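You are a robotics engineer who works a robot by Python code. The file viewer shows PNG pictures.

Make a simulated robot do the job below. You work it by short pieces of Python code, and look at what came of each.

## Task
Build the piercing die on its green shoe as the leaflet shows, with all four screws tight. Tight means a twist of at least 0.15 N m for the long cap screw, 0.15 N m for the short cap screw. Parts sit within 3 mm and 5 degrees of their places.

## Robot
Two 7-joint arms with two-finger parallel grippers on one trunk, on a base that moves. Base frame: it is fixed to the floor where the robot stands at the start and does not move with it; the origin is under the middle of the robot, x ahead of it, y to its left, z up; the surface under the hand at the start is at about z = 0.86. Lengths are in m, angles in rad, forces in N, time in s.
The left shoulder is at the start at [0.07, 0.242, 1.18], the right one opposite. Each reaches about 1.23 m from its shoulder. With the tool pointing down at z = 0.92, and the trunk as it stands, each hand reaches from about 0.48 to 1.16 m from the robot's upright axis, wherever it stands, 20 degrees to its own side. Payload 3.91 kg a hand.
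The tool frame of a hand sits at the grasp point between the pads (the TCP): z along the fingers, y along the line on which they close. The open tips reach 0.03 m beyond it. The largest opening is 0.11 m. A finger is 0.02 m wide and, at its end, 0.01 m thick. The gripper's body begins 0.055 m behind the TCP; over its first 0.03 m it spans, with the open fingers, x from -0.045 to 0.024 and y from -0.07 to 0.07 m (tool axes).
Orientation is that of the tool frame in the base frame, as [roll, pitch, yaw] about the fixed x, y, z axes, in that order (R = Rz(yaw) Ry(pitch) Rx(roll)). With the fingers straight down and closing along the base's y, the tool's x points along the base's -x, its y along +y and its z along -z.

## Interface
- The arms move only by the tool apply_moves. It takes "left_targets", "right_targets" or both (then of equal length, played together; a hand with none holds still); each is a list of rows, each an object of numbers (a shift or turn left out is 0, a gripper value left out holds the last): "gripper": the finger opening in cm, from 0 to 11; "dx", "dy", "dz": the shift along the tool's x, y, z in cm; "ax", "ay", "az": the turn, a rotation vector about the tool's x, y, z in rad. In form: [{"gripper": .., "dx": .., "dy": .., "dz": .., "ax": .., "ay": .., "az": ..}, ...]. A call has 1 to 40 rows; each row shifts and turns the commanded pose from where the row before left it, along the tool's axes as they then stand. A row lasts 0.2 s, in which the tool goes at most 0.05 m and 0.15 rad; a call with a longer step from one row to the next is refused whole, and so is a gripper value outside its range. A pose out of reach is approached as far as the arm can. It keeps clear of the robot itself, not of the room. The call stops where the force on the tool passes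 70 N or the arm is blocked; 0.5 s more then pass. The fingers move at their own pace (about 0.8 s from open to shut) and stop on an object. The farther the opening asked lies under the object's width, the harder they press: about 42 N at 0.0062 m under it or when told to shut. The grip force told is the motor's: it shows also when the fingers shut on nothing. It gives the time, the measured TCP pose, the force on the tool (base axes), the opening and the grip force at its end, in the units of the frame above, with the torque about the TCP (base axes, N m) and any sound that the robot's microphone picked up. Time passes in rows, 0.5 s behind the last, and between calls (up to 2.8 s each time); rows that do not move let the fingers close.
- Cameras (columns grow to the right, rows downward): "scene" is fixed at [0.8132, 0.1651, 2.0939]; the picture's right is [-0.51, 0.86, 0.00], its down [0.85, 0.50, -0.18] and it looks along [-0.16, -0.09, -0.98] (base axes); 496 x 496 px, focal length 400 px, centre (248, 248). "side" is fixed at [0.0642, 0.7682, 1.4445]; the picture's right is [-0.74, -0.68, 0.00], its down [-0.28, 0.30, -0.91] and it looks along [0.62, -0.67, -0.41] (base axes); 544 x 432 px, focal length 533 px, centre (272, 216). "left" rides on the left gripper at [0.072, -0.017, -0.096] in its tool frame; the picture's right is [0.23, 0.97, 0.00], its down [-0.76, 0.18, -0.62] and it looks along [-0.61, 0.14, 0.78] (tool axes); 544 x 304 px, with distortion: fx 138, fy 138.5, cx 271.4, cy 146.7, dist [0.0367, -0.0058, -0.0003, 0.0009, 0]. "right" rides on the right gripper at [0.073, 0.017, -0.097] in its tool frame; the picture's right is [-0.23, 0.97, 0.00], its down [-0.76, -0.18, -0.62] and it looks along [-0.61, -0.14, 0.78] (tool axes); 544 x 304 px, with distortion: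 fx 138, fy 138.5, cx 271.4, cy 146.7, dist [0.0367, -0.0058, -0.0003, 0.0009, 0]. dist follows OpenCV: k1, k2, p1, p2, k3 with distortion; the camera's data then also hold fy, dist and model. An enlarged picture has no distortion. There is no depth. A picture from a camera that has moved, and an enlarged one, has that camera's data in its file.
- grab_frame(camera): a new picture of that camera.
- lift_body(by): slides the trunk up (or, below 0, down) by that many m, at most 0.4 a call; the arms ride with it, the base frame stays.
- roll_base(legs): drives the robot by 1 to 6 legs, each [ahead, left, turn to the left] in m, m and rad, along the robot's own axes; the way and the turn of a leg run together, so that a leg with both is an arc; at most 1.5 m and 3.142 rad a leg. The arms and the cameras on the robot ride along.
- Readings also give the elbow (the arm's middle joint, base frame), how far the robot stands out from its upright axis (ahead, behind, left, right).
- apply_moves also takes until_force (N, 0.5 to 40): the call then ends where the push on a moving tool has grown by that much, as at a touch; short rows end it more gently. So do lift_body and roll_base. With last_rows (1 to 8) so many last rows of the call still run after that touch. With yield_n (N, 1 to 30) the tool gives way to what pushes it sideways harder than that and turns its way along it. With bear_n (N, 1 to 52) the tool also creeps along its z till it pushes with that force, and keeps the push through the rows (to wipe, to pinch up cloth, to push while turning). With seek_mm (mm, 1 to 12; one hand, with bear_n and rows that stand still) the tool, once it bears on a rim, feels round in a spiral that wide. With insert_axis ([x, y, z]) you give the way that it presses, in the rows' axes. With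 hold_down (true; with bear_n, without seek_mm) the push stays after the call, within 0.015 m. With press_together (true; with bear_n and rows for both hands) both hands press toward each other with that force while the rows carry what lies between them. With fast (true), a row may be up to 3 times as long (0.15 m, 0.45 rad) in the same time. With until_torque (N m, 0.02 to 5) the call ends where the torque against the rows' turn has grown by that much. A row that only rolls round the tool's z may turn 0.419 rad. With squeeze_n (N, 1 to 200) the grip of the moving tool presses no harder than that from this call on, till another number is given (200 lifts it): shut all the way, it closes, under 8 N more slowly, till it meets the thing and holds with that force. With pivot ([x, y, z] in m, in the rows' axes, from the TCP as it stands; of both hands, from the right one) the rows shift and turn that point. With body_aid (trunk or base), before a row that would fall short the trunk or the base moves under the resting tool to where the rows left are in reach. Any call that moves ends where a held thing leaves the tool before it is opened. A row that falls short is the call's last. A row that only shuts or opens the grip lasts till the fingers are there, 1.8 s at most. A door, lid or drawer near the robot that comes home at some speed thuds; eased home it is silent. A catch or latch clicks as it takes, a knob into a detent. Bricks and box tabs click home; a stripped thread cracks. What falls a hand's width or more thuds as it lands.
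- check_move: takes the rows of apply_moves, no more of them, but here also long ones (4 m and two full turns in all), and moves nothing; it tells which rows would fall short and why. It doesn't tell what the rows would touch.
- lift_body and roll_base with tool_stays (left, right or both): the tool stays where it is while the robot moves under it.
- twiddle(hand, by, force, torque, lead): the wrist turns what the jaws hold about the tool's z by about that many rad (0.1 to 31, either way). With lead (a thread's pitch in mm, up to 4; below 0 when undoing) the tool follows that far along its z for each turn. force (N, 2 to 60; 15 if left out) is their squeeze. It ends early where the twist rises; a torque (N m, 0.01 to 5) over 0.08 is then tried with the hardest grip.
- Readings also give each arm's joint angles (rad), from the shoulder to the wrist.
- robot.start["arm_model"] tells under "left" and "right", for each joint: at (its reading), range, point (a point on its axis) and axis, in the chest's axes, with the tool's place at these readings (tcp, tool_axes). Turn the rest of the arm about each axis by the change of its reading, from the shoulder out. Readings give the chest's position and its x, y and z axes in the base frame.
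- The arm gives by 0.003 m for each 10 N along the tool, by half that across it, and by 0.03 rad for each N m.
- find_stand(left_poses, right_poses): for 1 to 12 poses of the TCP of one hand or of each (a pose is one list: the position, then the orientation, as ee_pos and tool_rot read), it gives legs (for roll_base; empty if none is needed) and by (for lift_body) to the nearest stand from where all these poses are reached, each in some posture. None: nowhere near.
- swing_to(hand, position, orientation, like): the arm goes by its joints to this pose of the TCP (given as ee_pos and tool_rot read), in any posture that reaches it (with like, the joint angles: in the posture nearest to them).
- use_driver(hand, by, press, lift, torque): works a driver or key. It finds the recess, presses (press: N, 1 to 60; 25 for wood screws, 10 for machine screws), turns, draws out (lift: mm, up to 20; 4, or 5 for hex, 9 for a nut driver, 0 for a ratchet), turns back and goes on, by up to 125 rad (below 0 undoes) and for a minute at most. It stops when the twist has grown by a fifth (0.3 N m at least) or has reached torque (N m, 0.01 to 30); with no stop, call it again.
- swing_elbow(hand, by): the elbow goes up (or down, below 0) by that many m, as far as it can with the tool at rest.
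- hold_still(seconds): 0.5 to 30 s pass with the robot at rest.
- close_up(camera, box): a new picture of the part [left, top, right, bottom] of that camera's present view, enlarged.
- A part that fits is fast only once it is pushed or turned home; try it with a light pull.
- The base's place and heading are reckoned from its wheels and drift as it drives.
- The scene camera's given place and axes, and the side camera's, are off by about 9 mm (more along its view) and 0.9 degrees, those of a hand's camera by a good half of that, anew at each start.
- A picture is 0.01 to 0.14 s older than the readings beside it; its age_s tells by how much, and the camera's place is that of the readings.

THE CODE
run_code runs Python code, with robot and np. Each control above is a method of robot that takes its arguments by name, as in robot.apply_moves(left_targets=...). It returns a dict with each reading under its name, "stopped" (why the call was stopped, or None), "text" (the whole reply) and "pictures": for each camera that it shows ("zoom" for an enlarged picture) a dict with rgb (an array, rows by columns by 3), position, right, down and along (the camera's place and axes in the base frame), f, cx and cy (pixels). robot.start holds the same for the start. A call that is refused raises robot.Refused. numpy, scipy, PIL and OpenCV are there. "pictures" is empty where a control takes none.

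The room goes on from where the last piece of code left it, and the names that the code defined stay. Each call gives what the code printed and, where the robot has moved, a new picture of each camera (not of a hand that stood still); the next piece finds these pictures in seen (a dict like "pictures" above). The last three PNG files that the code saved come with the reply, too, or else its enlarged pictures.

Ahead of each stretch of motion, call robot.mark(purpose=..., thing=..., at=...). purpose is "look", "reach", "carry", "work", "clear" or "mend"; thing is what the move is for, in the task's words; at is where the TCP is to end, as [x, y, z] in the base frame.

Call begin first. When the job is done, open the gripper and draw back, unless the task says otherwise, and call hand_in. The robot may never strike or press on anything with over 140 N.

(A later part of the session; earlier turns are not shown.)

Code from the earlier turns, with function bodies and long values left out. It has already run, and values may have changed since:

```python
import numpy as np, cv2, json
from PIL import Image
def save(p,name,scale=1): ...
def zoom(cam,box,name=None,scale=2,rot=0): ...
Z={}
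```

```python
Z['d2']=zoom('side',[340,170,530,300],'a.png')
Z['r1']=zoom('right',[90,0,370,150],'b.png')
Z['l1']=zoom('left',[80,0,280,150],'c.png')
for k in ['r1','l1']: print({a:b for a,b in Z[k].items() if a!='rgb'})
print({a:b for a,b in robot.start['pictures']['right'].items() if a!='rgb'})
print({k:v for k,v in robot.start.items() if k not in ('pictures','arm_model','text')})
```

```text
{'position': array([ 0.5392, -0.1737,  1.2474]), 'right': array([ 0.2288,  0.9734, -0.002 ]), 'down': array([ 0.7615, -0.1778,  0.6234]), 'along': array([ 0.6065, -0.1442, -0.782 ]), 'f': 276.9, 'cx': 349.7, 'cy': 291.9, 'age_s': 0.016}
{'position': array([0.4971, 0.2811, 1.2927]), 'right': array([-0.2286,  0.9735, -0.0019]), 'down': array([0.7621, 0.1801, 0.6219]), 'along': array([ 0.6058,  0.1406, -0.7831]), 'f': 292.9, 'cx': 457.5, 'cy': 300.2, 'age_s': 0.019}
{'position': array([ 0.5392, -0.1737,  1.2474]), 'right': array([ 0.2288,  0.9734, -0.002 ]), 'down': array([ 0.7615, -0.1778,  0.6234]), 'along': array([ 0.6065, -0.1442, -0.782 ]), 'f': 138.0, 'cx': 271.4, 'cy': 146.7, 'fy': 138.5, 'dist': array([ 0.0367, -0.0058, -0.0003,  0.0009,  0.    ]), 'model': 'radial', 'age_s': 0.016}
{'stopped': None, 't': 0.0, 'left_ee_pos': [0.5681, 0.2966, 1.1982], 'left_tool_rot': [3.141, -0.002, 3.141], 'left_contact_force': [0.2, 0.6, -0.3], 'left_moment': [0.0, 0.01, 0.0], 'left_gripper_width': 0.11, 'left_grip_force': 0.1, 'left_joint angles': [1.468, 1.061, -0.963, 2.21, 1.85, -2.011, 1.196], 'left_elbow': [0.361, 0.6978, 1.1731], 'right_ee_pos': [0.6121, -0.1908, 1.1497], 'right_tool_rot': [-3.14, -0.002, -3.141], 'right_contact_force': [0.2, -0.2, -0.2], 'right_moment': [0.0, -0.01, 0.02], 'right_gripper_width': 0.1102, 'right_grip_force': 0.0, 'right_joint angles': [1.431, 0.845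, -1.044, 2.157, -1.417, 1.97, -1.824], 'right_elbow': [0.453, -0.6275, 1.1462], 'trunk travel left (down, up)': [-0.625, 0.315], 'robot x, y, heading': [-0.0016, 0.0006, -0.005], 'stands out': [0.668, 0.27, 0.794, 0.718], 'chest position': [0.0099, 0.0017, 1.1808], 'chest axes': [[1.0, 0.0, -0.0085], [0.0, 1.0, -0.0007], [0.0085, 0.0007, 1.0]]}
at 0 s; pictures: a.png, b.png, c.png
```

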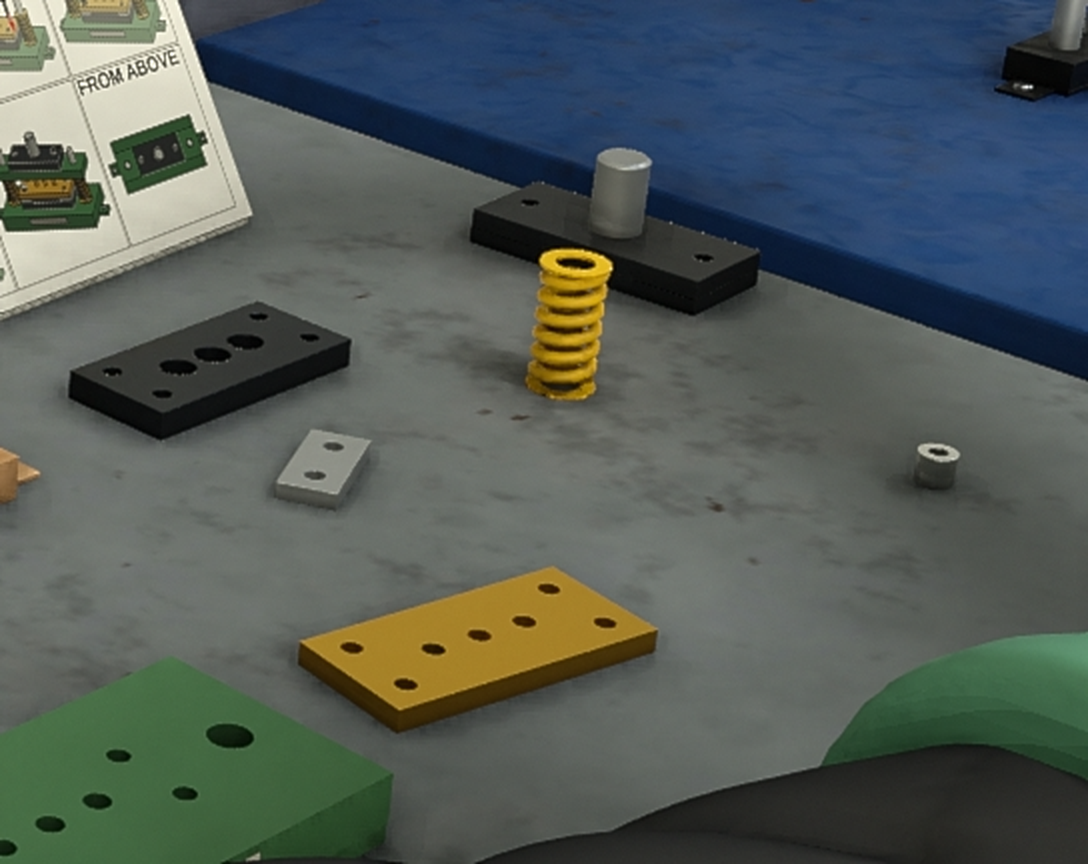

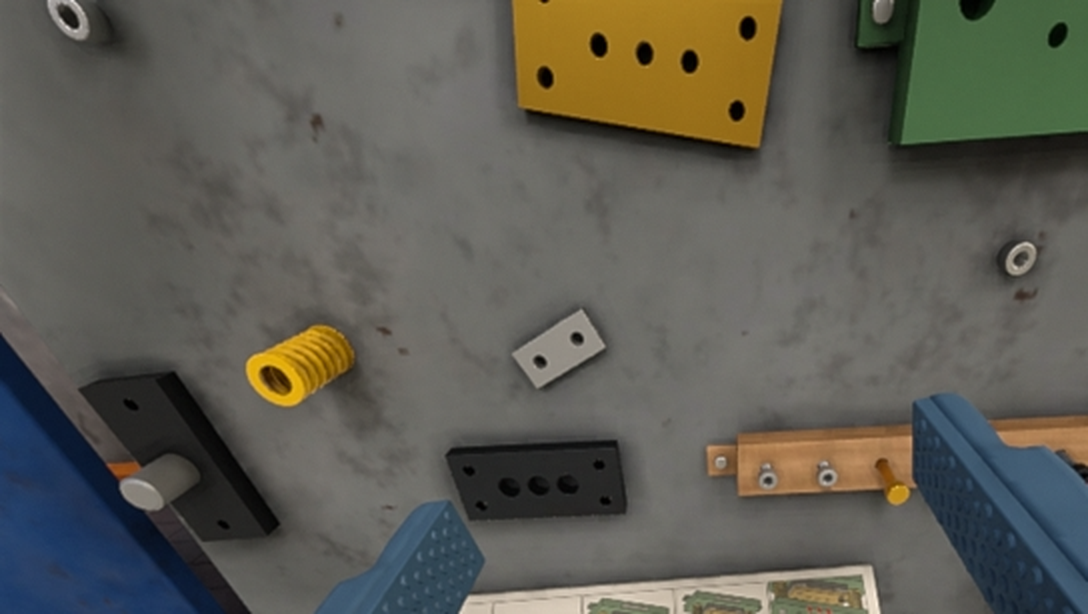

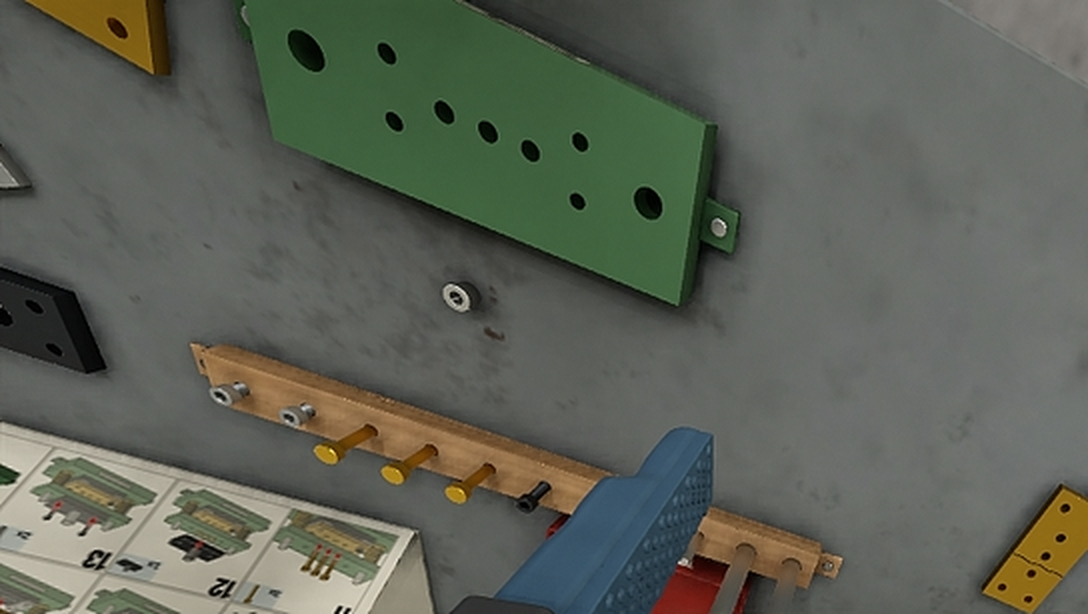

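```python
from scipy.spatial.transform import Rotation as Rot
from scipy.optimize import least_squares
from scipy.ndimage import map_coordinates, gaussian_filter
np.set_printoptions(precision=4,suppress=True,linewidth=160)
CORR={c:np.zeros(6) for c in ['scene','side','left','right']}
camof={'s':'scene','d':'side','l':'left','r':'right'}
for k in Z: Z[k]['cam']=camof[k[0]]
def zoom(cam,box,name=None,scale=2,rot=0):
    r=robot.close_up(camera=cam,box=[int(round(b)) for b in box]); z=r['pictures']['zoom']; z['cam']=cam
    if name: save(np.ascontiguousarray(np.rot90(z['rgb'],rot)),name,scale)
    return z
def campose(z,corr=None):
    c=(corr or CORR)[z['cam']]
    R=np.stack([z['right'],z['down'],z['along']],1)
    U,_,Vt=np.linalg.svd(R);R=U@Vt
    return np.array(z['position'])+R@c[3:], R@Rot.from_rotvec(c[:3]).as_matrix()
def proj(z,P,corr=None):
    p,R=campose(z,corr); q=(np.asarray(P,float)-p)@R
    x=q[...,0]/q[...,2];y=q[...,1]/q[...,2]
    if 'dist' in z:
        k1,k2,p1,p2,k3=z['dist'];r2=x*x+y*y;d=1+k1*r2+k2*r2*r2
        x,y=x*d+2*p1*x*y+p2*(r2+2*x*x), y*d+p1*(r2+2*y*y)+2*p2*x*y
    return np.stack([z['f']*x+z['cx'],z.get('fy',z['f'])*y+z['cy']],-1)
def ray(z,uv):
    p,R=campose(z); d=R@np.array([(uv[0]-z['cx'])/z['f'],(uv[1]-z['cy'])/z.get('fy',z['f']),1]); return p,d/np.linalg.norm(d)
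def onz(z,uv,h):
    p,d=ray(z,uv); return p+d*(h-p[2])/d[2]
def D(u,v,s=2): return np.array([u/s,v/s])   # displayed -> picture coords (pixel centre at +0.5 convention)
def ell(z,uv,r,sign=1,lo=0.5,hi=1.6,aspect=None):
    """fit ellipse to edge round uv; sign=1: dark inside"""
    g=gaussian_filter(z['rgb'].astype(float).mean(2),0.6)
    c=np.array(uv,float);ang=np.linspace(0,2*np.pi,48,endpoint=False)
    for it in range(3):
        rs=np.linspace(lo*r,hi*r,60);pts=[]
        for a in ang:
            d=np.array([np.cos(a),np.sin(a)])
            if aspect is not None: d=aspect@d
            q=c+rs[:,None]*d
            v=map_coordinates(g,[q[:,1]-.5,q[:,0]-.5],order=3,mode='nearest',prefilter=False)
            gr=np.gradient(v)*sign;i=np.argmax(gr)
            w=np.clip(gr-0.6*gr[i],0,None);w[np.abs(np.arange(60)-i)>10]=0
            pts.append(c+(w@rs/w.sum())*d)
        pts=np.array(pts,np.float32);e=cv2.fitEllipse(pts);c=np.array(e[0])
    return c,np.array(e[1]),e[2]
for c in ['left','right']:
    r=robot.grab_frame(camera=c);print(r['text']);print(r['pictures'][c]['position'],robot.start['pictures'][c]['position'])
for nm,p,r in [('PR',(290,310),25),('a',(415,352),13),('b',(353,423),13),('c1',(448,440),15),('c2',(501,485),15),('c3',(555,530),15),('d',(650,547),13),('e',(588,618),13),('PL',(715,663),25)]:
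    c,ax,an=ell(Z['s1'],D(*p),r/2);P=onz(Z['s1'],c,0.895);print(nm,c*2,ax,P,ax*np.linalg.norm(P-Z['s1']['position'])/Z['s1']['f'])
```

```text
taken
[0.4971 0.2811 1.2927] [0.4971 0.2811 1.2927]
taken
[ 0.5392 -0.1737  1.2474] [ 0.5392 -0.1737  1.2474]
PR [290.3476 310.2575] [24.3497 25.3667] [ 0.5263 -0.0712  0.895 ] [0.0154 0.016 ]
a [415.7803 353.237 ] [12.2668 12.9498] [ 0.5184 -0.0302  0.895 ] [0.0077 0.0082]
b [353.572  423.8365] [12.3651 12.9226] [ 0.5479 -0.0353  0.895 ] [0.0078 0.0081]
c1 [448.0555 440.9528] [14.5216 15.1593] [ 0.5377 -0.0071  0.895 ] [0.0091 0.0095]
c2 [501.8069 485.4716] [14.5982 15.1486] [0.5415 0.0146 0.895 ] [0.0091 0.0095]
c3 [555.6672 530.2318] [14.7948 15.1588] [0.5454 0.0363 0.895 ] [0.0092 0.0094]
d [650.445  547.2811] [12.4758 12.9672] [0.5352 0.0644 0.895 ] [0.0078 0.0081]
e [588.5616 619.1783] [12.4692 12.8873] [0.5647 0.0593 0.895 ] [0.0077 0.008 ]
PL [715.96  663.281] [25.0552 25.574 ] [0.5568 0.1002 0.895 ] [0.0155 0.0158]
at 0 s; pictures: none, as the robot has not moved
```

```python
from scipy import ndimage as ndi
def blob(z,uv,r,kind='dark',frac=0.6,dbg=None):
    """sub-pixel ellipse of a hole (dark) or top (bright) near uv, r = rough largest radius in px"""
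    S=4;R=int(r*1.8)+3
    x0=int(uv[0])-R;y0=int(uv[1])-R
    im=z['rgb'].astype(np.float32)
    g=im.mean(2)
    yy,xx=np.mgrid[0:2*R*S,0:2*R*S]
    X=x0+(xx+.5)/S;Y=y0+(yy+.5)/S
    G=map_coordinates(g,[Y-.5,X-.5],order=3,mode='nearest')
    d=np.hypot(X-uv[0],Y-uv[1])
    out=np.median(G[(d>r*1.15)&(d<r*1.6)]);ins=np.median(G[d<r*0.4])
    th=ins+(out-ins)*frac
    m=(G<th) if kind=='dark' else (G>th)
    m&=d<r*1.6
    lab,n=ndi.label(m)
    ids=lab[d<r*0.5];ids=ids[ids>0]
    m=ndi.binary_fill_holes(lab==np.bincount(ids).argmax())
    cs,_=cv2.findContours(m.astype(np.uint8),cv2.RETR_EXTERNAL,cv2.CHAIN_APPROX_NONE)
    e=cv2.fitEllipse(max(cs,key=len))
    c=np.array([x0+(e[0][0]+.5)/S,y0+(e[0][1]+.5)/S]);ax=np.array(e[1])/S+1/S
    return c,ax,e[2]
OBS=[]  # (z, name, uv, sigma)
def add(zk,name,p,r=None,kind='dark',sig=0.3,frac=0.6):
    z=Z[zk] if isinstance(zk,str) else zk
    uv=D(*p)
    if r:
        c,ax,an=blob(z,uv,r/2,kind,frac)
        if np.linalg.norm(c-uv)>2: print('far',zk if isinstance(zk,str) else '',name,c*2,p)
        uv=c
    else: sig=max(sig,0.7)
    OBS.append((z,name,uv,sig))
for nm,p,r in [('PR',(290,310),25),('hRn',(415,352),13),('hRf',(353,423),13),('c1',(448,440),15),('c2',(501,485),15),('c3',(555,530),15),('hLn',(650,547),13),('hLf',(588,618),13),('PL',(715,663),25)]: add('s1',nm,p,r)
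for nm,p,r in [('PR',(306,50),21),('hRn',(386,53),11),('hRf',(394,121),10),('c1',(444,112),12),('c2',(487,131),12),('c3',(530,150),12),('hLn',(580,142),10),('hLf',(577,201),9),('PL',(648,202),17)]: add('l1',nm,p,r)
for nm,p,r in [('PL',(876,680),23),('hLf',(929,621),12),('hLn',(988,659),12),('c3',(1011,614),13),('c2',(1055,592),13)]: add('d1',nm,p,r)
for nm,p,r in [('PR',(229,736),23),('hRf',(118,756),12),('hRn',(184,793),12),('c1',(97,801),14),('c2',(50,824),14)]: add('d2',nm,p,r)
add('r1','hRf',(1058,35),12)
# stripper
for nm,p,r in [('yRn',(836,420),7),('yRf',(795,451),7),('y1',(842,469),7),('y2',(866,497),7),('y3',(889,526),7),('yLn',(937,544),7),('yLf',(895,575),7)]: add('s3',nm,p,r)
for nm,p,r in [('yRn',(604,623),12),('yRf',(548,589),11),('y1',(524,622),12),('y2',(479,635),12),('y3',(433,649),12),('yLn',(405,684),12),('yLf',(351,648),12)]: add('d2',nm,p,r)
for nm,p,r in [('yRf',(545,77),11),('y1',(598,44),12),('y2',(644,53),12),('y3',(689,61),12),('yLn',(748,27),12),('yLf',(737,110),11)]: add('r1',nm,p,r)
add('l1','yLf',(117,27),12)
# die plate
for nm,p,r in [('kRn',(413,597),8),('kRf',(376,635),8),('k1',(428,645),14),('k2',(456,669),14),('k3',(484,693),14),('kLn',(536,704),8),('kLf',(499,743),8)]: add('s3',nm,p,r if r<10 else None)
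for nm,p,r in [('kRn',(309,338),9),('kRf',(258,317),9),('k1',(244,342),0),('k2',(211,355),0),('k3',(178,367),0),('kLn',(162,394),9),('kLf',(112,372),9)]: add('d2',nm,p,r)
for nm,p,r in [('kRn',(469,470),6),('kRf',(481,506),6),('k1',(510,487),0),('k2',(539,485),0),('k3',(567,484),0),('kLn',(599,465),6),('kLf',(605,501),6)]: add('r1',nm,p,r)
add('l1','kLn',(34,307),8);add('l1','kLf',(55,350),8)
# spacers
add('s3','gA1',(590,584),7);add('s3','gA2',(640,597),7);add('d2','gA1',(333,446),10);add('d2','gA2',(314,476),10);add('r1','gA1',(539,361),7);add('r1','gA2',(577,338),7)
add('s2','gB1',(55,851),9);add('s2','gB2',(107,892),9);add('d1','gB1',(332,193),9);add('d1','gB2',(283,210),9)
# buttons
add('s1','bt1',(206,688));add('d1','bt1',(914,479));add('r1','bt1',(1020,259));add('l1','bt1',(457,297))
add('d2','bt2',(938,452));add('r1','bt2',(68,14));add('s5','bt3',(117,507))
# rack tops
for nm,a,b,c,d in [('ss1',(151,152),(966,225),(767,480),(223,395)),('ss2',(218,208),(899,249),(827,477),(291,416)),('pu1',(275,257),(831,219),(897,493),(326,453)),('pu2',(344,316),(759,246),None,(393,475)),('pu3',(413,376),(684,273),None,(456,493)),('ls1',(484,438),(605,327),None,(526,504)),('ls2',(553,498),(524,357),None,None),('dw1',(624,557),(440,370),None,None),('dw2',(694,618),(351,402),None,None),('pl1',(768,680),(246,272),None,None),('pl2',(846,745),(146,304),None,None)]:
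    for k,p in zip(['s2','d1','r1','l1'],[a,b,c,d]):
        if p: add(k,nm,p)
add('s3','sp1',(400,381));add('d2','sp1',(576,263));add('r1','sp1',(275,381))
add('s3','shk',(139,325));add('d2','shk',(623,158));add('r1','shk',(142,492))
add('s3','shN',(222,291),7);add('d2','shN',(703,258),9);add('r1','shN',(131,404),7)
add('s3','shF',(110,414),7);add('d2','shF',(529,203),9);add('r1','shF',(223,524),6)
for nm,a,b in [('x1',(416,576),(1065,508)),('x2',(348,712),(1046,555)),('x3',(214,782),(1002,587)),('x4',(279,850),(1028,599))]:
    add('s4',nm,a,12);add('l1',nm,b,5)
PTS={}
def tri(obs):
    A=np.zeros((3,3));b=np.zeros(3)
    for z,uv in obs:
        p,d=ray(z,uv);M=np.eye(3)-np.outer(d,d);A+=M;b+=M@p
    return np.linalg.solve(A,b)
def bundle(extra=None,verbose=True):
    global CORR
    names=sorted({o[1] for o in OBS});names=[n for n in names if len({id(o[0]) for o in OBS if o[1]==n})>1]
    cams=list(CORR);ix={n:i for i,n in enumerate(names)}
    x0=np.concatenate([np.concatenate([CORR[c] for c in cams])]+[tri([(o[0],o[2]) for o in OBS if o[1]==n]) for n in names])
    groups={}
    for o in OBS:
        if o[1] in ix: groups.setdefault(id(o[0]),[]).append(o)
    G=[(g[0][0],np.array([ix[o[1]] for o in g]),np.array([o[2] for o in g]),np.array([o[3] for o in g])) for g in groups.values()]
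    def f(x):
        corr={c:x[6*i:6*i+6] for i,c in enumerate(cams)};P=x[24:].reshape(-1,3);res=[]
        for z,i,uv,s in G: res.append(((proj(z,P[i],corr)-uv)/s[:,None]).ravel())
        for c in cams:
            k=1 if c in('scene','side') else .55
            res.append(corr[c][:3]/(0.01*k));res.append(corr[c][3:]/(0.006*k))
        if extra: res.append(np.array(extra({n:P[i] for n,i in ix.items()})))
        return np.concatenate(res)
    s=least_squares(f,x0,loss='soft_l1',x_scale=0.001)
    x=s.x;CORR={c:x[6*i:6*i+6] for i,c in enumerate(cams)}
    cov=np.linalg.inv(s.jac.T@s.jac);sd=np.sqrt(np.diag(cov))
    for n,i in ix.items(): PTS[n]=x[24+3*i:27+3*i]
    if verbose:
        print('rms',np.sqrt(np.mean(s.fun**2)))
        for i,c in enumerate(cams): print(c,CORR[c],sd[6*i:6*i+6])
        for n,i in ix.items(): print(n,PTS[n],sd[24+3*i:27+3*i],[round(float(np.linalg.norm(proj(o[0],PTS[n])-o[2])),1) for o in OBS if o[1]==n])
def flat(P):
    r=[]
    for grp in [['PR','hRn','hRf','c1','c2','c3','hLn','hLf','PL'],['yRn','yRf','y1','y2','y3','yLn','yLf','x1','x2','x3','x4'],['kRn','kRf','k1','k2','k3','kLn','kLf'],['gA1','gA2','gB1','gB2'],['bt1','bt2'],['shN','shF']]:
        zz=np.array([P[n][2] for n in grp if n in P]);r+=list((zz-zz.mean())/0.0002)
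    return r
bundle(flat)
```

```text
rms 0.5113482126760621
scene [-0.0145  0.0176 -0.0061  0.0022 -0.0007 -0.005 ] [0.0029 0.0032 0.0038 0.0042 0.0046 0.0055]
side [ 0.0065 -0.0022  0.0098 -0.0018 -0.0004  0.004 ] [0.0018 0.0036 0.0017 0.0041 0.0043 0.0052]
left [-0.0016 -0.0039  0.0057 -0.0007  0.0002 -0.0149] [0.0025 0.0027 0.0032 0.0024 0.0024 0.0052]
right [-0.0096  0.0011 -0.005   0.0012 -0.0019  0.0127] [0.0038 0.0029 0.0033 0.0029 0.0027 0.0059]
PL [0.5561 0.1287 0.8807] [0.004  0.0024 0.0061] [0.1, 0.1, 0.0]
PR [ 0.5266 -0.0444  0.8807] [0.0041 0.0027 0.0061] [0.1, 0.0, 0.0]
bt1 [ 0.6426 -0.0061  0.8667] [0.0044 0.0026 0.0062] [0.0, 0.5, 0.6, 0.7]
bt2 [ 0.4365 -0.4548  0.8667] [0.0048 0.0049 0.0062] [0.6, 0.4]
c1 [0.5376 0.0202 0.8807] [0.0041 0.0025 0.0061] [0.0, 0.0, 0.1]
c2 [0.5413 0.0422 0.8807] [0.0041 0.0025 0.0061] [0.0, 0.0, 0.0, 0.0]
c3 [0.5451 0.0641 0.8807] [0.004  0.0024 0.0061] [0.0, 0.0, 0.0]
dw1 [0.7891 0.1149 0.913 ] [0.0049 0.0026 0.006 ] [0.3, 0.3]
dw2 [0.7963 0.1555 0.9129] [0.0049 0.0026 0.006 ] [0.1, 0.1]
gA1 [ 0.6358 -0.3044  0.8601] [0.0049 0.0039 0.0063] [0.1, 0.1, 0.1]
gA2 [ 0.6275 -0.2753  0.8601] [0.0048 0.0037 0.0063] [0.1, 0.1, 0.0]
gB1 [ 1.0338 -0.0408  0.8601] [0.0063 0.0033 0.0063] [0.1, 0.1]
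gB2 [ 1.0368 -0.0107  0.8601] [0.0063 0.0032 0.0063] [0.1, 0.1]
hLf [0.5644 0.0874 0.8807] [0.0041 0.0024 0.0061] [0.0, 0.1, 0.0]
hLn [0.5346 0.0925 0.8807] [0.004  0.0024 0.0061] [0.1, 0.0, 0.0]
hRf [ 0.5481 -0.0081  0.8807] [0.0041 0.0026 0.0061] [0.2, 0.1, 0.0, 0.2]
hRn [ 0.5183 -0.0031  0.8807] [0.0041 0.0026 0.0061] [0.0, 0.0, 0.0]
k1 [ 0.7153 -0.3615  0.8664] [0.0053 0.0042 0.0063] [0.5, 0.5, 0.2]
k2 [ 0.7189 -0.3397  0.8663] [0.0053 0.0041 0.0063] [0.7, 0.6, 0.4]
k3 [ 0.7227 -0.3184  0.8664] [0.0053 0.004  0.0063] [0.6, 0.6, 0.3]
kLf [ 0.7423 -0.2949  0.8664] [0.0053 0.0039 0.0063] [0.2, 0.0, 0.2, 0.1]
kLn [ 0.7126 -0.2896  0.8664] [0.0051 0.0038 0.0063] [0.1, 0.1, 0.1, 0.1]
kRf [ 0.7255 -0.3902  0.8663] [0.0054 0.0044 0.0063] [0.0, 0.1, 0.2]
kRn [ 0.6957 -0.385   0.8664] [0.0053 0.0043 0.0063] [0.1, 0.1, 0.2]
ls1 [0.7756 0.0332 0.9044] [0.0049 0.0027 0.0061] [0.2, 0.4, 1.1]
ls2 [0.7828 0.0738 0.9044] [0.0049 0.0026 0.006 ] [0.1, 0.1]
pl1 [0.8036 0.1958 0.9825] [0.0048 0.0026 0.0056] [0.1, 0.1]
pl2 [0.81   0.2372 0.983 ] [0.0048 0.0027 0.0056] [0.2, 0.1]
pu1 [ 0.7543 -0.0894  0.9163] [0.0049 0.003  0.006 ] [0.3, 0.9, 1.1, 0.8]
pu2 [ 0.7613 -0.0483  0.9166] [0.0049 0.0028 0.006 ] [0.0, 0.1, 0.2]
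pu3 [ 0.7683 -0.0076  0.9165] [0.0049 0.0027 0.006 ] [0.3, 0.2, 1.0]
shF [ 0.6941 -0.5943  0.8702] [0.0057 0.0056 0.0063] [0.0, 0.1, 0.0]
shN [ 0.5979 -0.583   0.8702] [0.0054 0.0056 0.0063] [0.1, 0.1, 0.1]
shk [ 0.6462 -0.588   0.9077] [0.0056 0.0057 0.0062] [0.7, 0.5, 1.6]
sp1 [ 0.5988 -0.4414  0.9124] [0.0051 0.0047 0.0061] [0.3, 0.2, 0.1]
ss1 [ 0.7407 -0.1711  0.8881] [0.005  0.0033 0.0062] [0.2, 0.7, 0.5, 0.7]
ss2 [ 0.7473 -0.1299  0.8889] [0.005  0.0031 0.0062] [0.1, 0.8, 0.5, 1.1]
x1 [0.7048 0.459  0.8624] [0.0044 0.0034 0.0062] [0.0, 0.1]
x2 [0.7556 0.4605 0.8624] [0.0046 0.0034 0.0062] [0.0, 0.0]
x3 [0.7981 0.4327 0.8624] [0.0048 0.0034 0.0062] [0.0, 0.1]
x4 [0.8063 0.4619 0.8624] [0.0049 0.0035 0.0062] [0.0, 0.1]
y1 [ 0.5019 -0.2157  0.8624] [0.0044 0.0034 0.0062] [0.0, 0.0, 0.0]
y2 [ 0.5097 -0.1949  0.8624] [0.0043 0.0033 0.0062] [0.0, 0.1, 0.1]
y3 [ 0.5175 -0.1741  0.8624] [0.0043 0.0032 0.0062] [0.0, 0.0, 0.0]
yLf [ 0.5409 -0.1548  0.8624] [0.0043 0.0031 0.0062] [0.1, 0.0, 0.0, 0.1]
yLn [ 0.5125 -0.1441  0.8625] [0.0043 0.0031 0.0062] [0.0, 0.1, 0.0]
yRf [ 0.5069 -0.2456  0.8624] [0.0044 0.0036 0.0062] [0.1, 0.0, 0.0]
yRn [ 0.4785 -0.235   0.8624] [0.0044 0.0036 0.0062] [0.0, 0.0]
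at 0 s; pictures: none, as the robot has not moved
```

```python
def oz(zk,p,h): return onz(Z[zk],D(*p),h)
T0=0.852
print('sp2',oz('s1',(765,211),0.9124),'bt3',oz('s5',(117,507),0.8667))
for p in [(511,351),(591,390),(644,415),(690,437),(735,460),(789,485),(870,524)]:
    c,ax,an=blob(Z['s5'],D(*p),9 if p[0] in(511,870) else 5);print('top',onz(Z['s5'],c,0.876),ax*1.25/Z['s5']['f'])
def rect(zk,ps,h):
    P=[oz(zk,p,h) for p in ps];print([round(float(np.linalg.norm(P[i]-P[i-1])),4) for i in range(4)],np.mean(P,0))
rect('s5',[(487,266),(945,489),(897,610),(435,387)],0.876)
rect('s1',[(335,146),(878,597),(675,838),(127,378)],0.8807)
rect('s3',[(411,568),(570,706),(506,774),(345,636)],0.8664)
rect('s3',[(838,391),(969,548),(895,604),(765,447)],0.8624)
rect('s3',[(577,558),(669,581),(656,625),(563,601)],0.8601)
rect('s3',[(204,248),(275,303),(133,465),(61,408)],0.8702)
# heights from side view verticals
def vert(zk,top,bot,h):
    z=Z[zk];P=onz(z,D(*top),h);p,d=ray(z,D(*bot));t=((P-p)[:2]@d[:2])/(d[:2]@d[:2]);Q=p+t*d;return h-Q[2],Q[2]
print('die',vert('d2',(163,416),(163,438),0.8664),'strip',vert('d2',(400,710),(400,732),0.8624),'spacer',vert('d2',(337,493),(337,508),0.8601),'shank',vert('d2',(695,287),(694,314),0.8702),'shoe',vert('d2',(392,774),(387,838),0.8807))
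for nm,top,bot in [('dw1',(440,370),(445,458)),('dw2',(351,402),(355,492)),('pl1',(246,272),(265,528)),('pl2',(146,304),(170,565)),('ls1',(605,327),(607,395)),('ls2',(524,357),(528,426)),('pu1',(831,219),(830,309)),('pu3',(684,273),(685,365)),('ss1',(966,225),(965,258))]:
    z=Z['d1'];P=PTS[nm];p,d=ray(z,D(*bot));t=((P-p)[:2]@d[:2])/(d[:2]@d[:2]);print(nm,P,p+t*d)
def down(yaw): return [np.pi,0,np.pi+yaw]
yaw0=np.arctan2(*(PTS['PL']-PTS['PR'])[[1,0]])-np.pi/2;print('yaw0',np.degrees(yaw0))
Lp=[[0.54,0.04,0.92]+down(yaw0),[0.527,-0.044,1.15]+down(yaw0),[0.80,0.2,1.1]+down(yaw0),[1.08,0.16,0.89]+down(0),[0.42,0.06,0.92]+down(yaw0),[0.93,0.39,0.89]+down(0.1),[0.54,0.04,1.05]+down(yaw0+np.pi/2),[0.54,0.04,1.05]+down(yaw0-np.pi/2)]
Rp=[[0.54,0.04,0.92]+down(yaw0),[0.556,0.128,1.1]+down(yaw0),[0.4365,-0.4548,0.89]+down(0),[1.035,-0.025,0.89]+down(0),[0.646,-0.588,0.92]+down(0),[0.51,-0.195,0.89]+down(1.2),[0.54,0.04,1.05]+down(yaw0+np.pi/2),[0.54,0.04,1.05]+down(yaw0-np.pi/2)]
for p in Lp: print('L',p[:3],robot.find_stand(left_poses=[p])['text'])
for p in Rp: print('R',p[:3],robot.find_stand(right_poses=[p])['text'])
print(robot.find_stand(left_poses=Lp,right_poses=Rp))
```

```text
sp2 [0.4309 0.0711 0.9124] bt3 [1.0787 0.1796 0.8667]
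top [0.9316 0.296  0.876 ] [0.0172 0.0181]
top [0.9279 0.3351 0.876 ] [0.0085 0.0094]
top [0.9254 0.361  0.876 ] [0.0088 0.0093]
top [0.9233 0.383  0.876 ] [0.0088 0.0093]
top [0.9212 0.405  0.876 ] [0.0088 0.0093]
top [0.9187 0.4311 0.876 ] [0.0088 0.0093]
top [0.915  0.4701 0.876 ] [0.0174 0.0184]
[0.057, 0.2244, 0.0556, 0.2243] [0.9231 0.3827 0.876 ]
[0.1008, 0.2255, 0.1003, 0.2261] [0.5417 0.0425 0.8807]
[0.054, 0.1253, 0.0528, 0.1254] [ 0.7188 -0.339   0.8664]
[0.0545, 0.1241, 0.0544, 0.1231] [ 0.5091 -0.1949  0.8624]
[0.0269, 0.0555, 0.0273, 0.0561] [ 0.6317 -0.2895  0.8601]
[0.1251, 0.0555, 0.1252, 0.056] [ 0.647  -0.587   0.8702]
die (np.float64(0.010552660723582852), np.float64(0.8558473392764171)) strip (np.float64(0.009141405566384764), np.float64(0.8532585944336153)) spacer (np.float64(0.006937713213814312), np.float64(0.8531622867861857)) shank (np.float64(0.013680764392532963), np.float64(0.856519235607467)) shoe (np.float64(0.02553039259577372), np.float64(0.8551696074042263))
dw1 [0.7891 0.1149 0.913 ] [0.7887 0.1145 0.8726]
dw2 [0.7963 0.1555 0.9129] [0.7967 0.1559 0.8723]
pl1 [0.8036 0.1958 0.9825] [0.8039 0.1962 0.8715]
pl2 [0.81   0.2372 0.983 ] [0.8103 0.2375 0.8718]
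ls1 [0.7756 0.0332 0.9044] [0.7756 0.0332 0.8723]
ls2 [0.7828 0.0738 0.9044] [0.7824 0.0734 0.8721]
pu1 [ 0.7543 -0.0894  0.9163] [ 0.7545 -0.0893  0.8724]
pu3 [ 0.7683 -0.0076  0.9165] [ 0.7682 -0.0077  0.8726]
ss1 [ 0.7407 -0.1711  0.8881] [ 0.7407 -0.1711  0.8718]
yaw0 -9.671544187854915
L [0.54, 0.04, 0.92] legs: []
by: 0.0
L [0.527, -0.044, 1.15] legs: []
by: 0.0
L [0.8, 0.2, 1.1] legs: []
by: 0.0
L [1.08, 0.16, 0.89] legs: [[0.225, 0.0, 0.0]]
by: 0.0
L [0.42, 0.06, 0.92] legs: []
by: 0.0
L [0.93, 0.39, 0.89] legs: [[0.075, 0.0, 0.0]]
by: 0.0
L [0.54, 0.04, 1.05] legs: []
by: 0.0
L [0.54, 0.04, 1.05] legs: []
by: 0.0
R [0.54, 0.04, 0.92] legs: []
by: 0.0
R [0.556, 0.128, 1.1] legs: []
by: 0.0
R [0.4365, -0.4548, 0.89] legs: []
by: 0.0
R [1.035, -0.025, 0.89] legs: [[0.15, 0.075, 0.0]]
by: 0.0
R [0.646, -0.588, 0.92] legs: []
by: 0.0
R [0.51, -0.195, 0.89] legs: []
by: 0.0
R [0.54, 0.04, 1.05] legs: []
by: 0.0
R [0.54, 0.04, 1.05] legs: []
by: 0.0
{'stopped': None, 'text': 'legs: [[0.15, 0.225, 0.0], [0.0, 0.0, -0.262]]\nby: 0.0', 'legs': [[0.15, 0.225, 0.0], [0.0, 0.0, -0.262]], 'by': 0.0, 'pictures': {}}
at 0 s; pictures: scene, side
```

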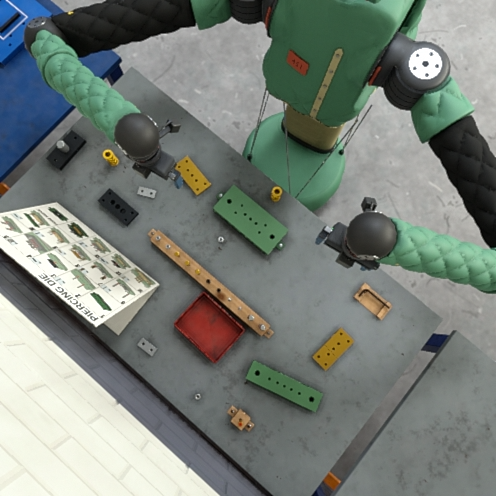

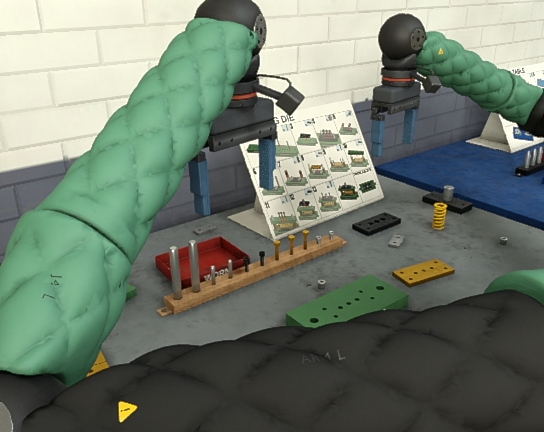

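```python
ST={k:v for k,v in robot.start.items() if k not in('pictures','arm_model')}
AM=robot.start['arm_model']
def rpy2R(r): return Rot.from_euler('xyz',r).as_matrix()
def pose(h): return np.array(ST[h+'_ee_pos'],float),rpy2R(ST[h+'_tool_rot'])
def Rd(yaw): return rpy2R([np.pi,0,np.pi+yaw])
def fk(h,q,chest=None,links=False):
    m=AM[h];R=np.eye(3);t=np.zeros(3);L=[]
    for i in range(7):
        a=np.array(m['axis'][i]);a/=np.linalg.norm(a);p=np.array(m['point'][i])
        L.append(R@p+t)
        Ri=Rot.from_rotvec(a*(q[i]-m['at'][i])).as_matrix()
        t=R@(p-Ri@p)+t;R=R@Ri
    C=np.array(ST['chest axes']).T;c=np.array(ST['chest position']) if chest is None else chest
    P=C@(R@np.array(m['tcp'])+t)+c;Rt=C@R@np.array(m['tool_axes']).T
    return (P,Rt,np.array(L)@C.T+c) if links else (P,Rt)
for h in ['left','right']:
    P,R,L=fk(h,ST[h+'_joint angles'],links=True);print(P,pose(h)[0],R,L)
def rows_between(poses,grips=None):
    rows=[]
    for i in range(1,len(poses)):
        (p0,R0),(p1,R1)=poses[i-1],poses[i]
        d=R0.T@(p1-p0)*100;a=Rot.from_matrix(R0.T@R1).as_rotvec()
        row=dict(dx=float(d[0]),dy=float(d[1]),dz=float(d[2]),ax=float(a[0]),ay=float(a[1]),az=float(a[2]))
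        if grips is not None and grips[i] is not None: row['gripper']=float(grips[i])
        rows.append(row)
    return rows
def chk(h,wps):
    r=robot.check_move(**{h+'_targets':rows_between([pose(h)]+[(np.array(p,float),Rd(y)) for p,y in wps])});return r['text']
for h,w in [('left',[([0.9,0.2,1.0],yaw0),([1.079,0.18,0.95],0),([1.079,0.18,0.89],0)]),('left',[([1.035,-0.025,0.95],0),([1.035,-0.025,0.89],0)]),('right',[([1.035,-0.025,0.95],0),([1.035,-0.025,0.89],0)]),('left',[([0.923,0.383,0.95],0),([0.923,0.383,0.89],np.pi/2)]),('left',[([0.923,0.383,0.95],0),([0.923,0.383,0.89],-np.pi/2)]),('left',[([0.43,0.07,1.0],0),([0.43,0.07,0.91],0)]),('right',[([0.4365,-0.4548,1.0],0),([0.4365,-0.4548,0.89],0)]),('right',[([0.72,-0.34,0.89],np.pi/2+yaw0),([0.72,-0.34,1.0],np.pi/2+yaw0),([0.54,0.04,1.0],np.pi/2+yaw0),([0.54,0.04,0.91],np.pi/2+yaw0)]),('right',[([0.72,-0.34,0.89],-np.pi/2+yaw0),([0.72,-0.34,1.0],-np.pi/2+yaw0),([0.54,0.04,1.0],-np.pi/2+yaw0),([0.54,0.04,0.91],-np.pi/2+yaw0)])]:
    print(h,w[-1],chk(h,w),'\n')
```

```text
[0.5581 0.2975 1.2053] [0.5681 0.2966 1.1982] [[-1.     -0.0009  0.0057]
 [-0.0009  1.      0.0015]
 [-0.0057  0.0015 -1.    ]] [[0.0699 0.1567 1.1816]
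 [0.0699 0.2433 1.1815]
 [0.1486 0.385  1.1734]
 [0.3611 0.7005 1.1729]
 [0.4452 0.5831 1.2505]
 [0.5571 0.2972 1.3953]
 [0.5574 0.2973 1.3403]]
[ 0.602  -0.191   1.1573] [ 0.6121 -0.1908  1.1497] [[-1.      0.0004  0.008 ]
 [ 0.0004  1.      0.0005]
 [-0.008   0.0005 -1.    ]] [[ 0.0699 -0.155   1.1815]
 [ 0.0699 -0.2417  1.1816]
 [ 0.1765 -0.363   1.1665]
 [ 0.4517 -0.6249  1.1467]
 [ 0.5231 -0.4938  1.2146]
 [ 0.6005 -0.1911  1.3473]
 [ 0.601  -0.1911  1.2923]]
left ([1.079, 0.18, 0.89], 0) every row is in reach 

left ([1.035, -0.025, 0.89], 0) every row is in reach 

right ([1.035, -0.025, 0.89], 0) every row is in reach 

left ([0.923, 0.383, 0.89], 1.5707963267948966) every row is in reach 

left ([0.923, 0.383, 0.89], -1.5707963267948966) every row is in reach 

left ([0.43, 0.07, 0.91], 0) every row is in reach 

right ([0.4365, -0.4548, 0.89], 0) every row is in reach 

right ([0.54, 0.04, 0.91], np.float64(1.4019960369647073)) right hand would fall short: row 1, 2, 3 (row 1: joint 7 at its end (1 is at the shoulder); short by 0.119 m and 0.524 rad; another posture of the arm reaches the last pose; with body_aid the robot looks for a place from which the rows are in reach) 

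right ([0.54, 0.04, 0.91], np.float64(-1.7395966166250858)) every row is in reach
at 0 s; pictures: scene, side
```

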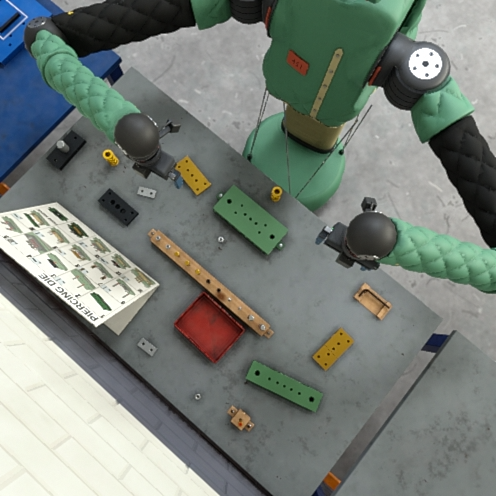

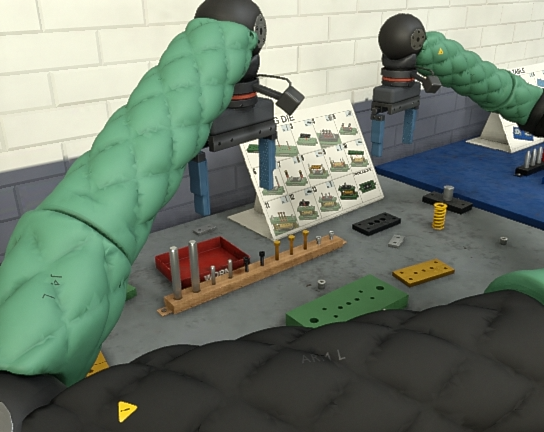

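```python
Z['d3']=zoom('side',[160,235,250,307],'a.png')
Z['d4']=zoom('side',[250,215,340,287],'b.png')
Z['d5']=zoom('side',[170,130,300,233],'c.png')
print([Z[k]['f'] for k in ['d3','d4','d5']])
```

```text
[3199.6, 3199.6, 2231.5]
at 0 s; pictures: a.png, b.png, c.png
```

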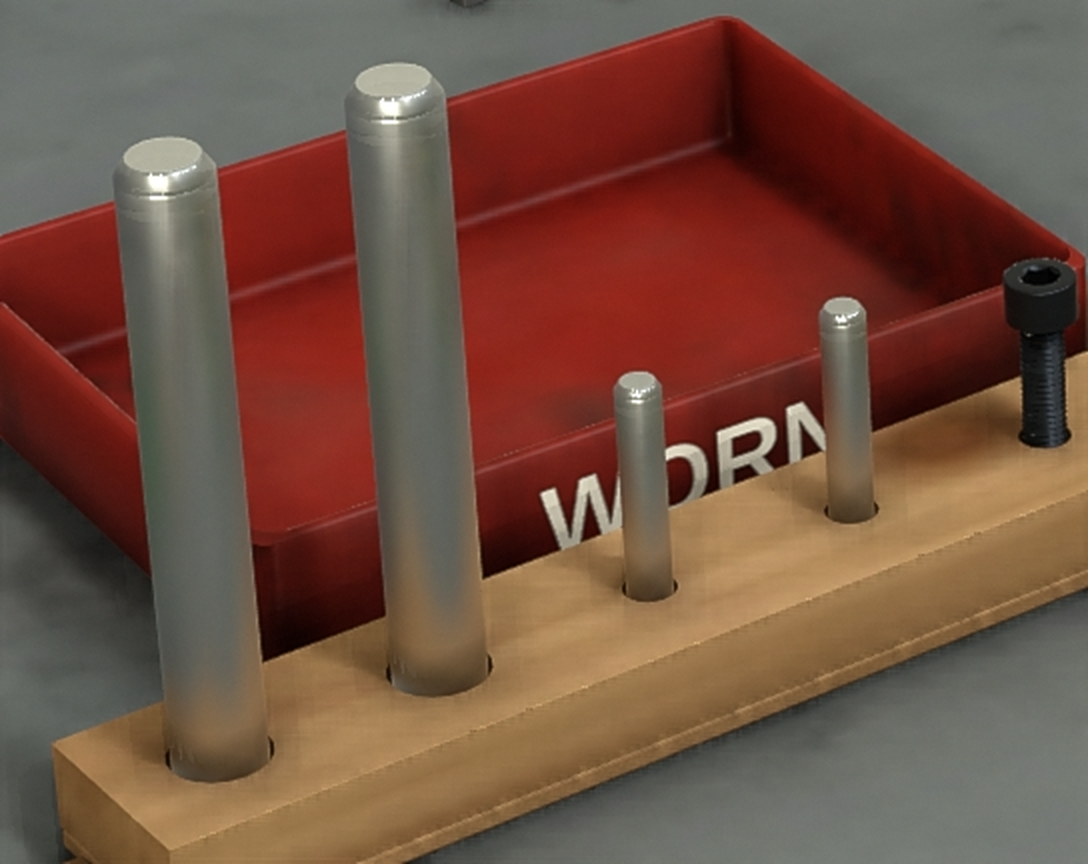

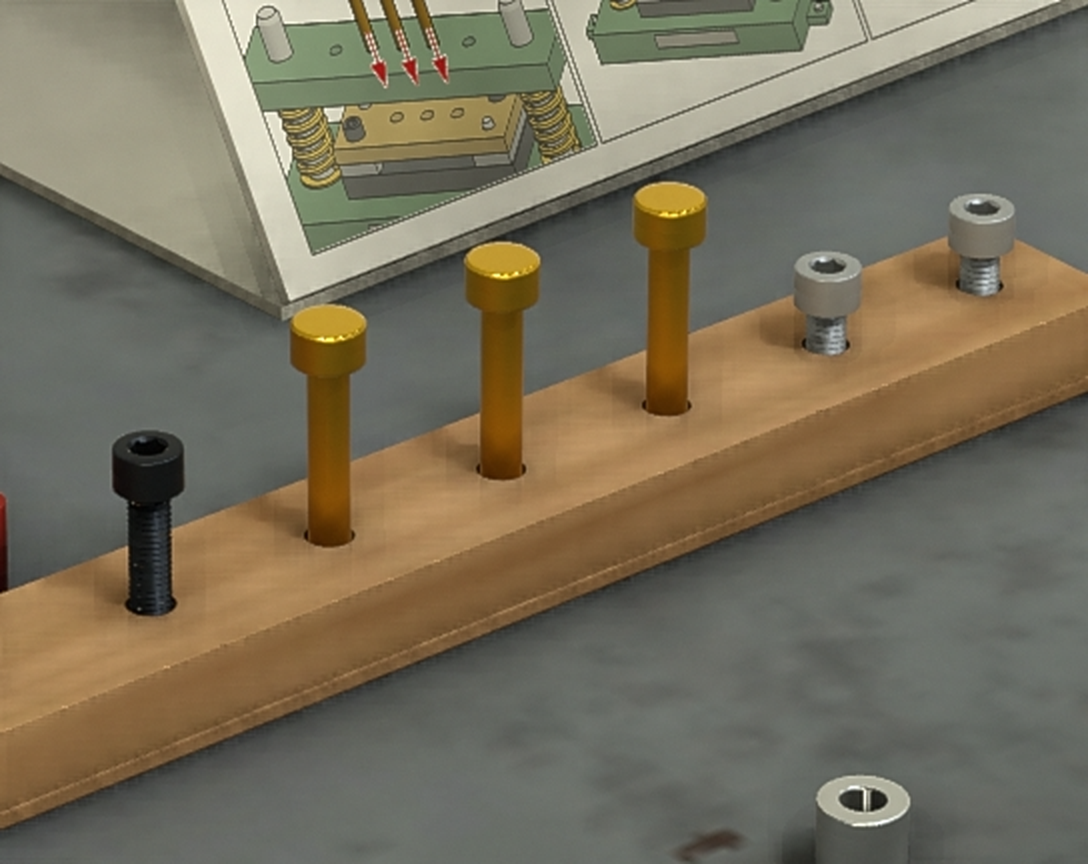

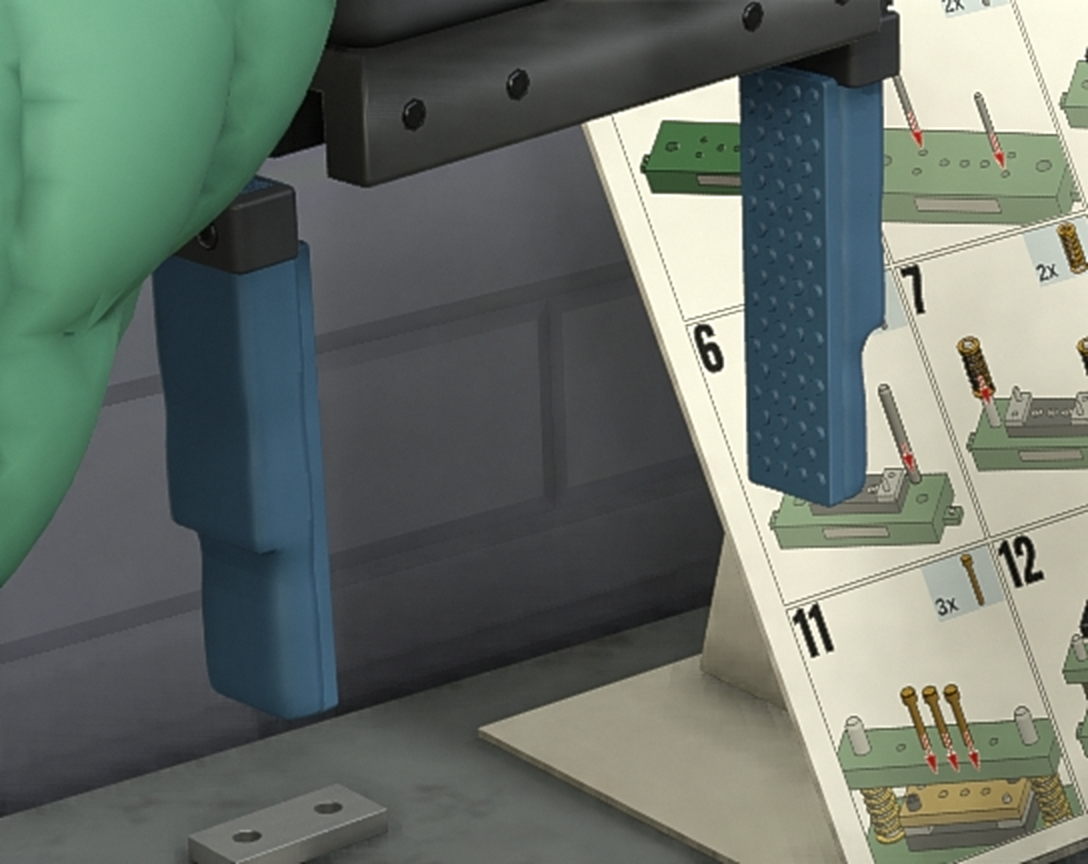

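```python
def fcorn(h,P=None,R=None,w=None):
    if P is None: P,R=pose(h)
    w=ST[h+'_gripper_width'] if w is None else w
    return {(sx,sy):P+R@np.array([sx*0.01,sy*w/2,0.03]) for sx in(-1,1) for sy in(-1,1)}
def draw(z,pts,name,scale=2,col=(255,0,0)):
    im=np.array(Image.fromarray(z['rgb']).resize((z['rgb'].shape[1]*scale,z['rgb'].shape[0]*scale),Image.BICUBIC))
    for P in pts:
        u=proj(z,P)*scale-0.5
        if np.all(np.abs(u)<5000): cv2.drawMarker(im,(int(round(u[0])),int(round(u[1]))),col,cv2.MARKER_CROSS,11,1)
    Image.fromarray(im).save(name)
Z['l2']=zoom('left',[170,85,370,197]);Z['r2']=zoom('right',[170,85,370,197])
for k,h,n in [('d5','left','a.png'),('l2','left','b.png'),('r2','right','c.png')]:
    F=fcorn(h);draw(Z[k],F.values(),n);print(k,{a:proj(Z[k],b)*2 for a,b in F.items()})
```

```text
d5 {(-1, -1): array([743.3508, 458.2438]), (-1, 1): array([262.518 , 642.9982]), (1, -1): array([827.2951, 484.9361]), (1, 1): array([346.7934, 675.8359])}
l2 {(-1, -1): array([280.7156, 225.1021]), (-1, 1): array([783.0088, 320.9793]), (1, -1): array([281.3233, 134.8026]), (1, 1): array([822.0622, 246.5895])}
r2 {(-1, -1): array([281.0512, 320.2837]), (-1, 1): array([870.3494, 207.7642]), (1, -1): array([231.0172, 233.4819]), (1, 1): array([874.3628,  97.8575])}
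at 0 s; pictures: a.png, b.png, c.png
```

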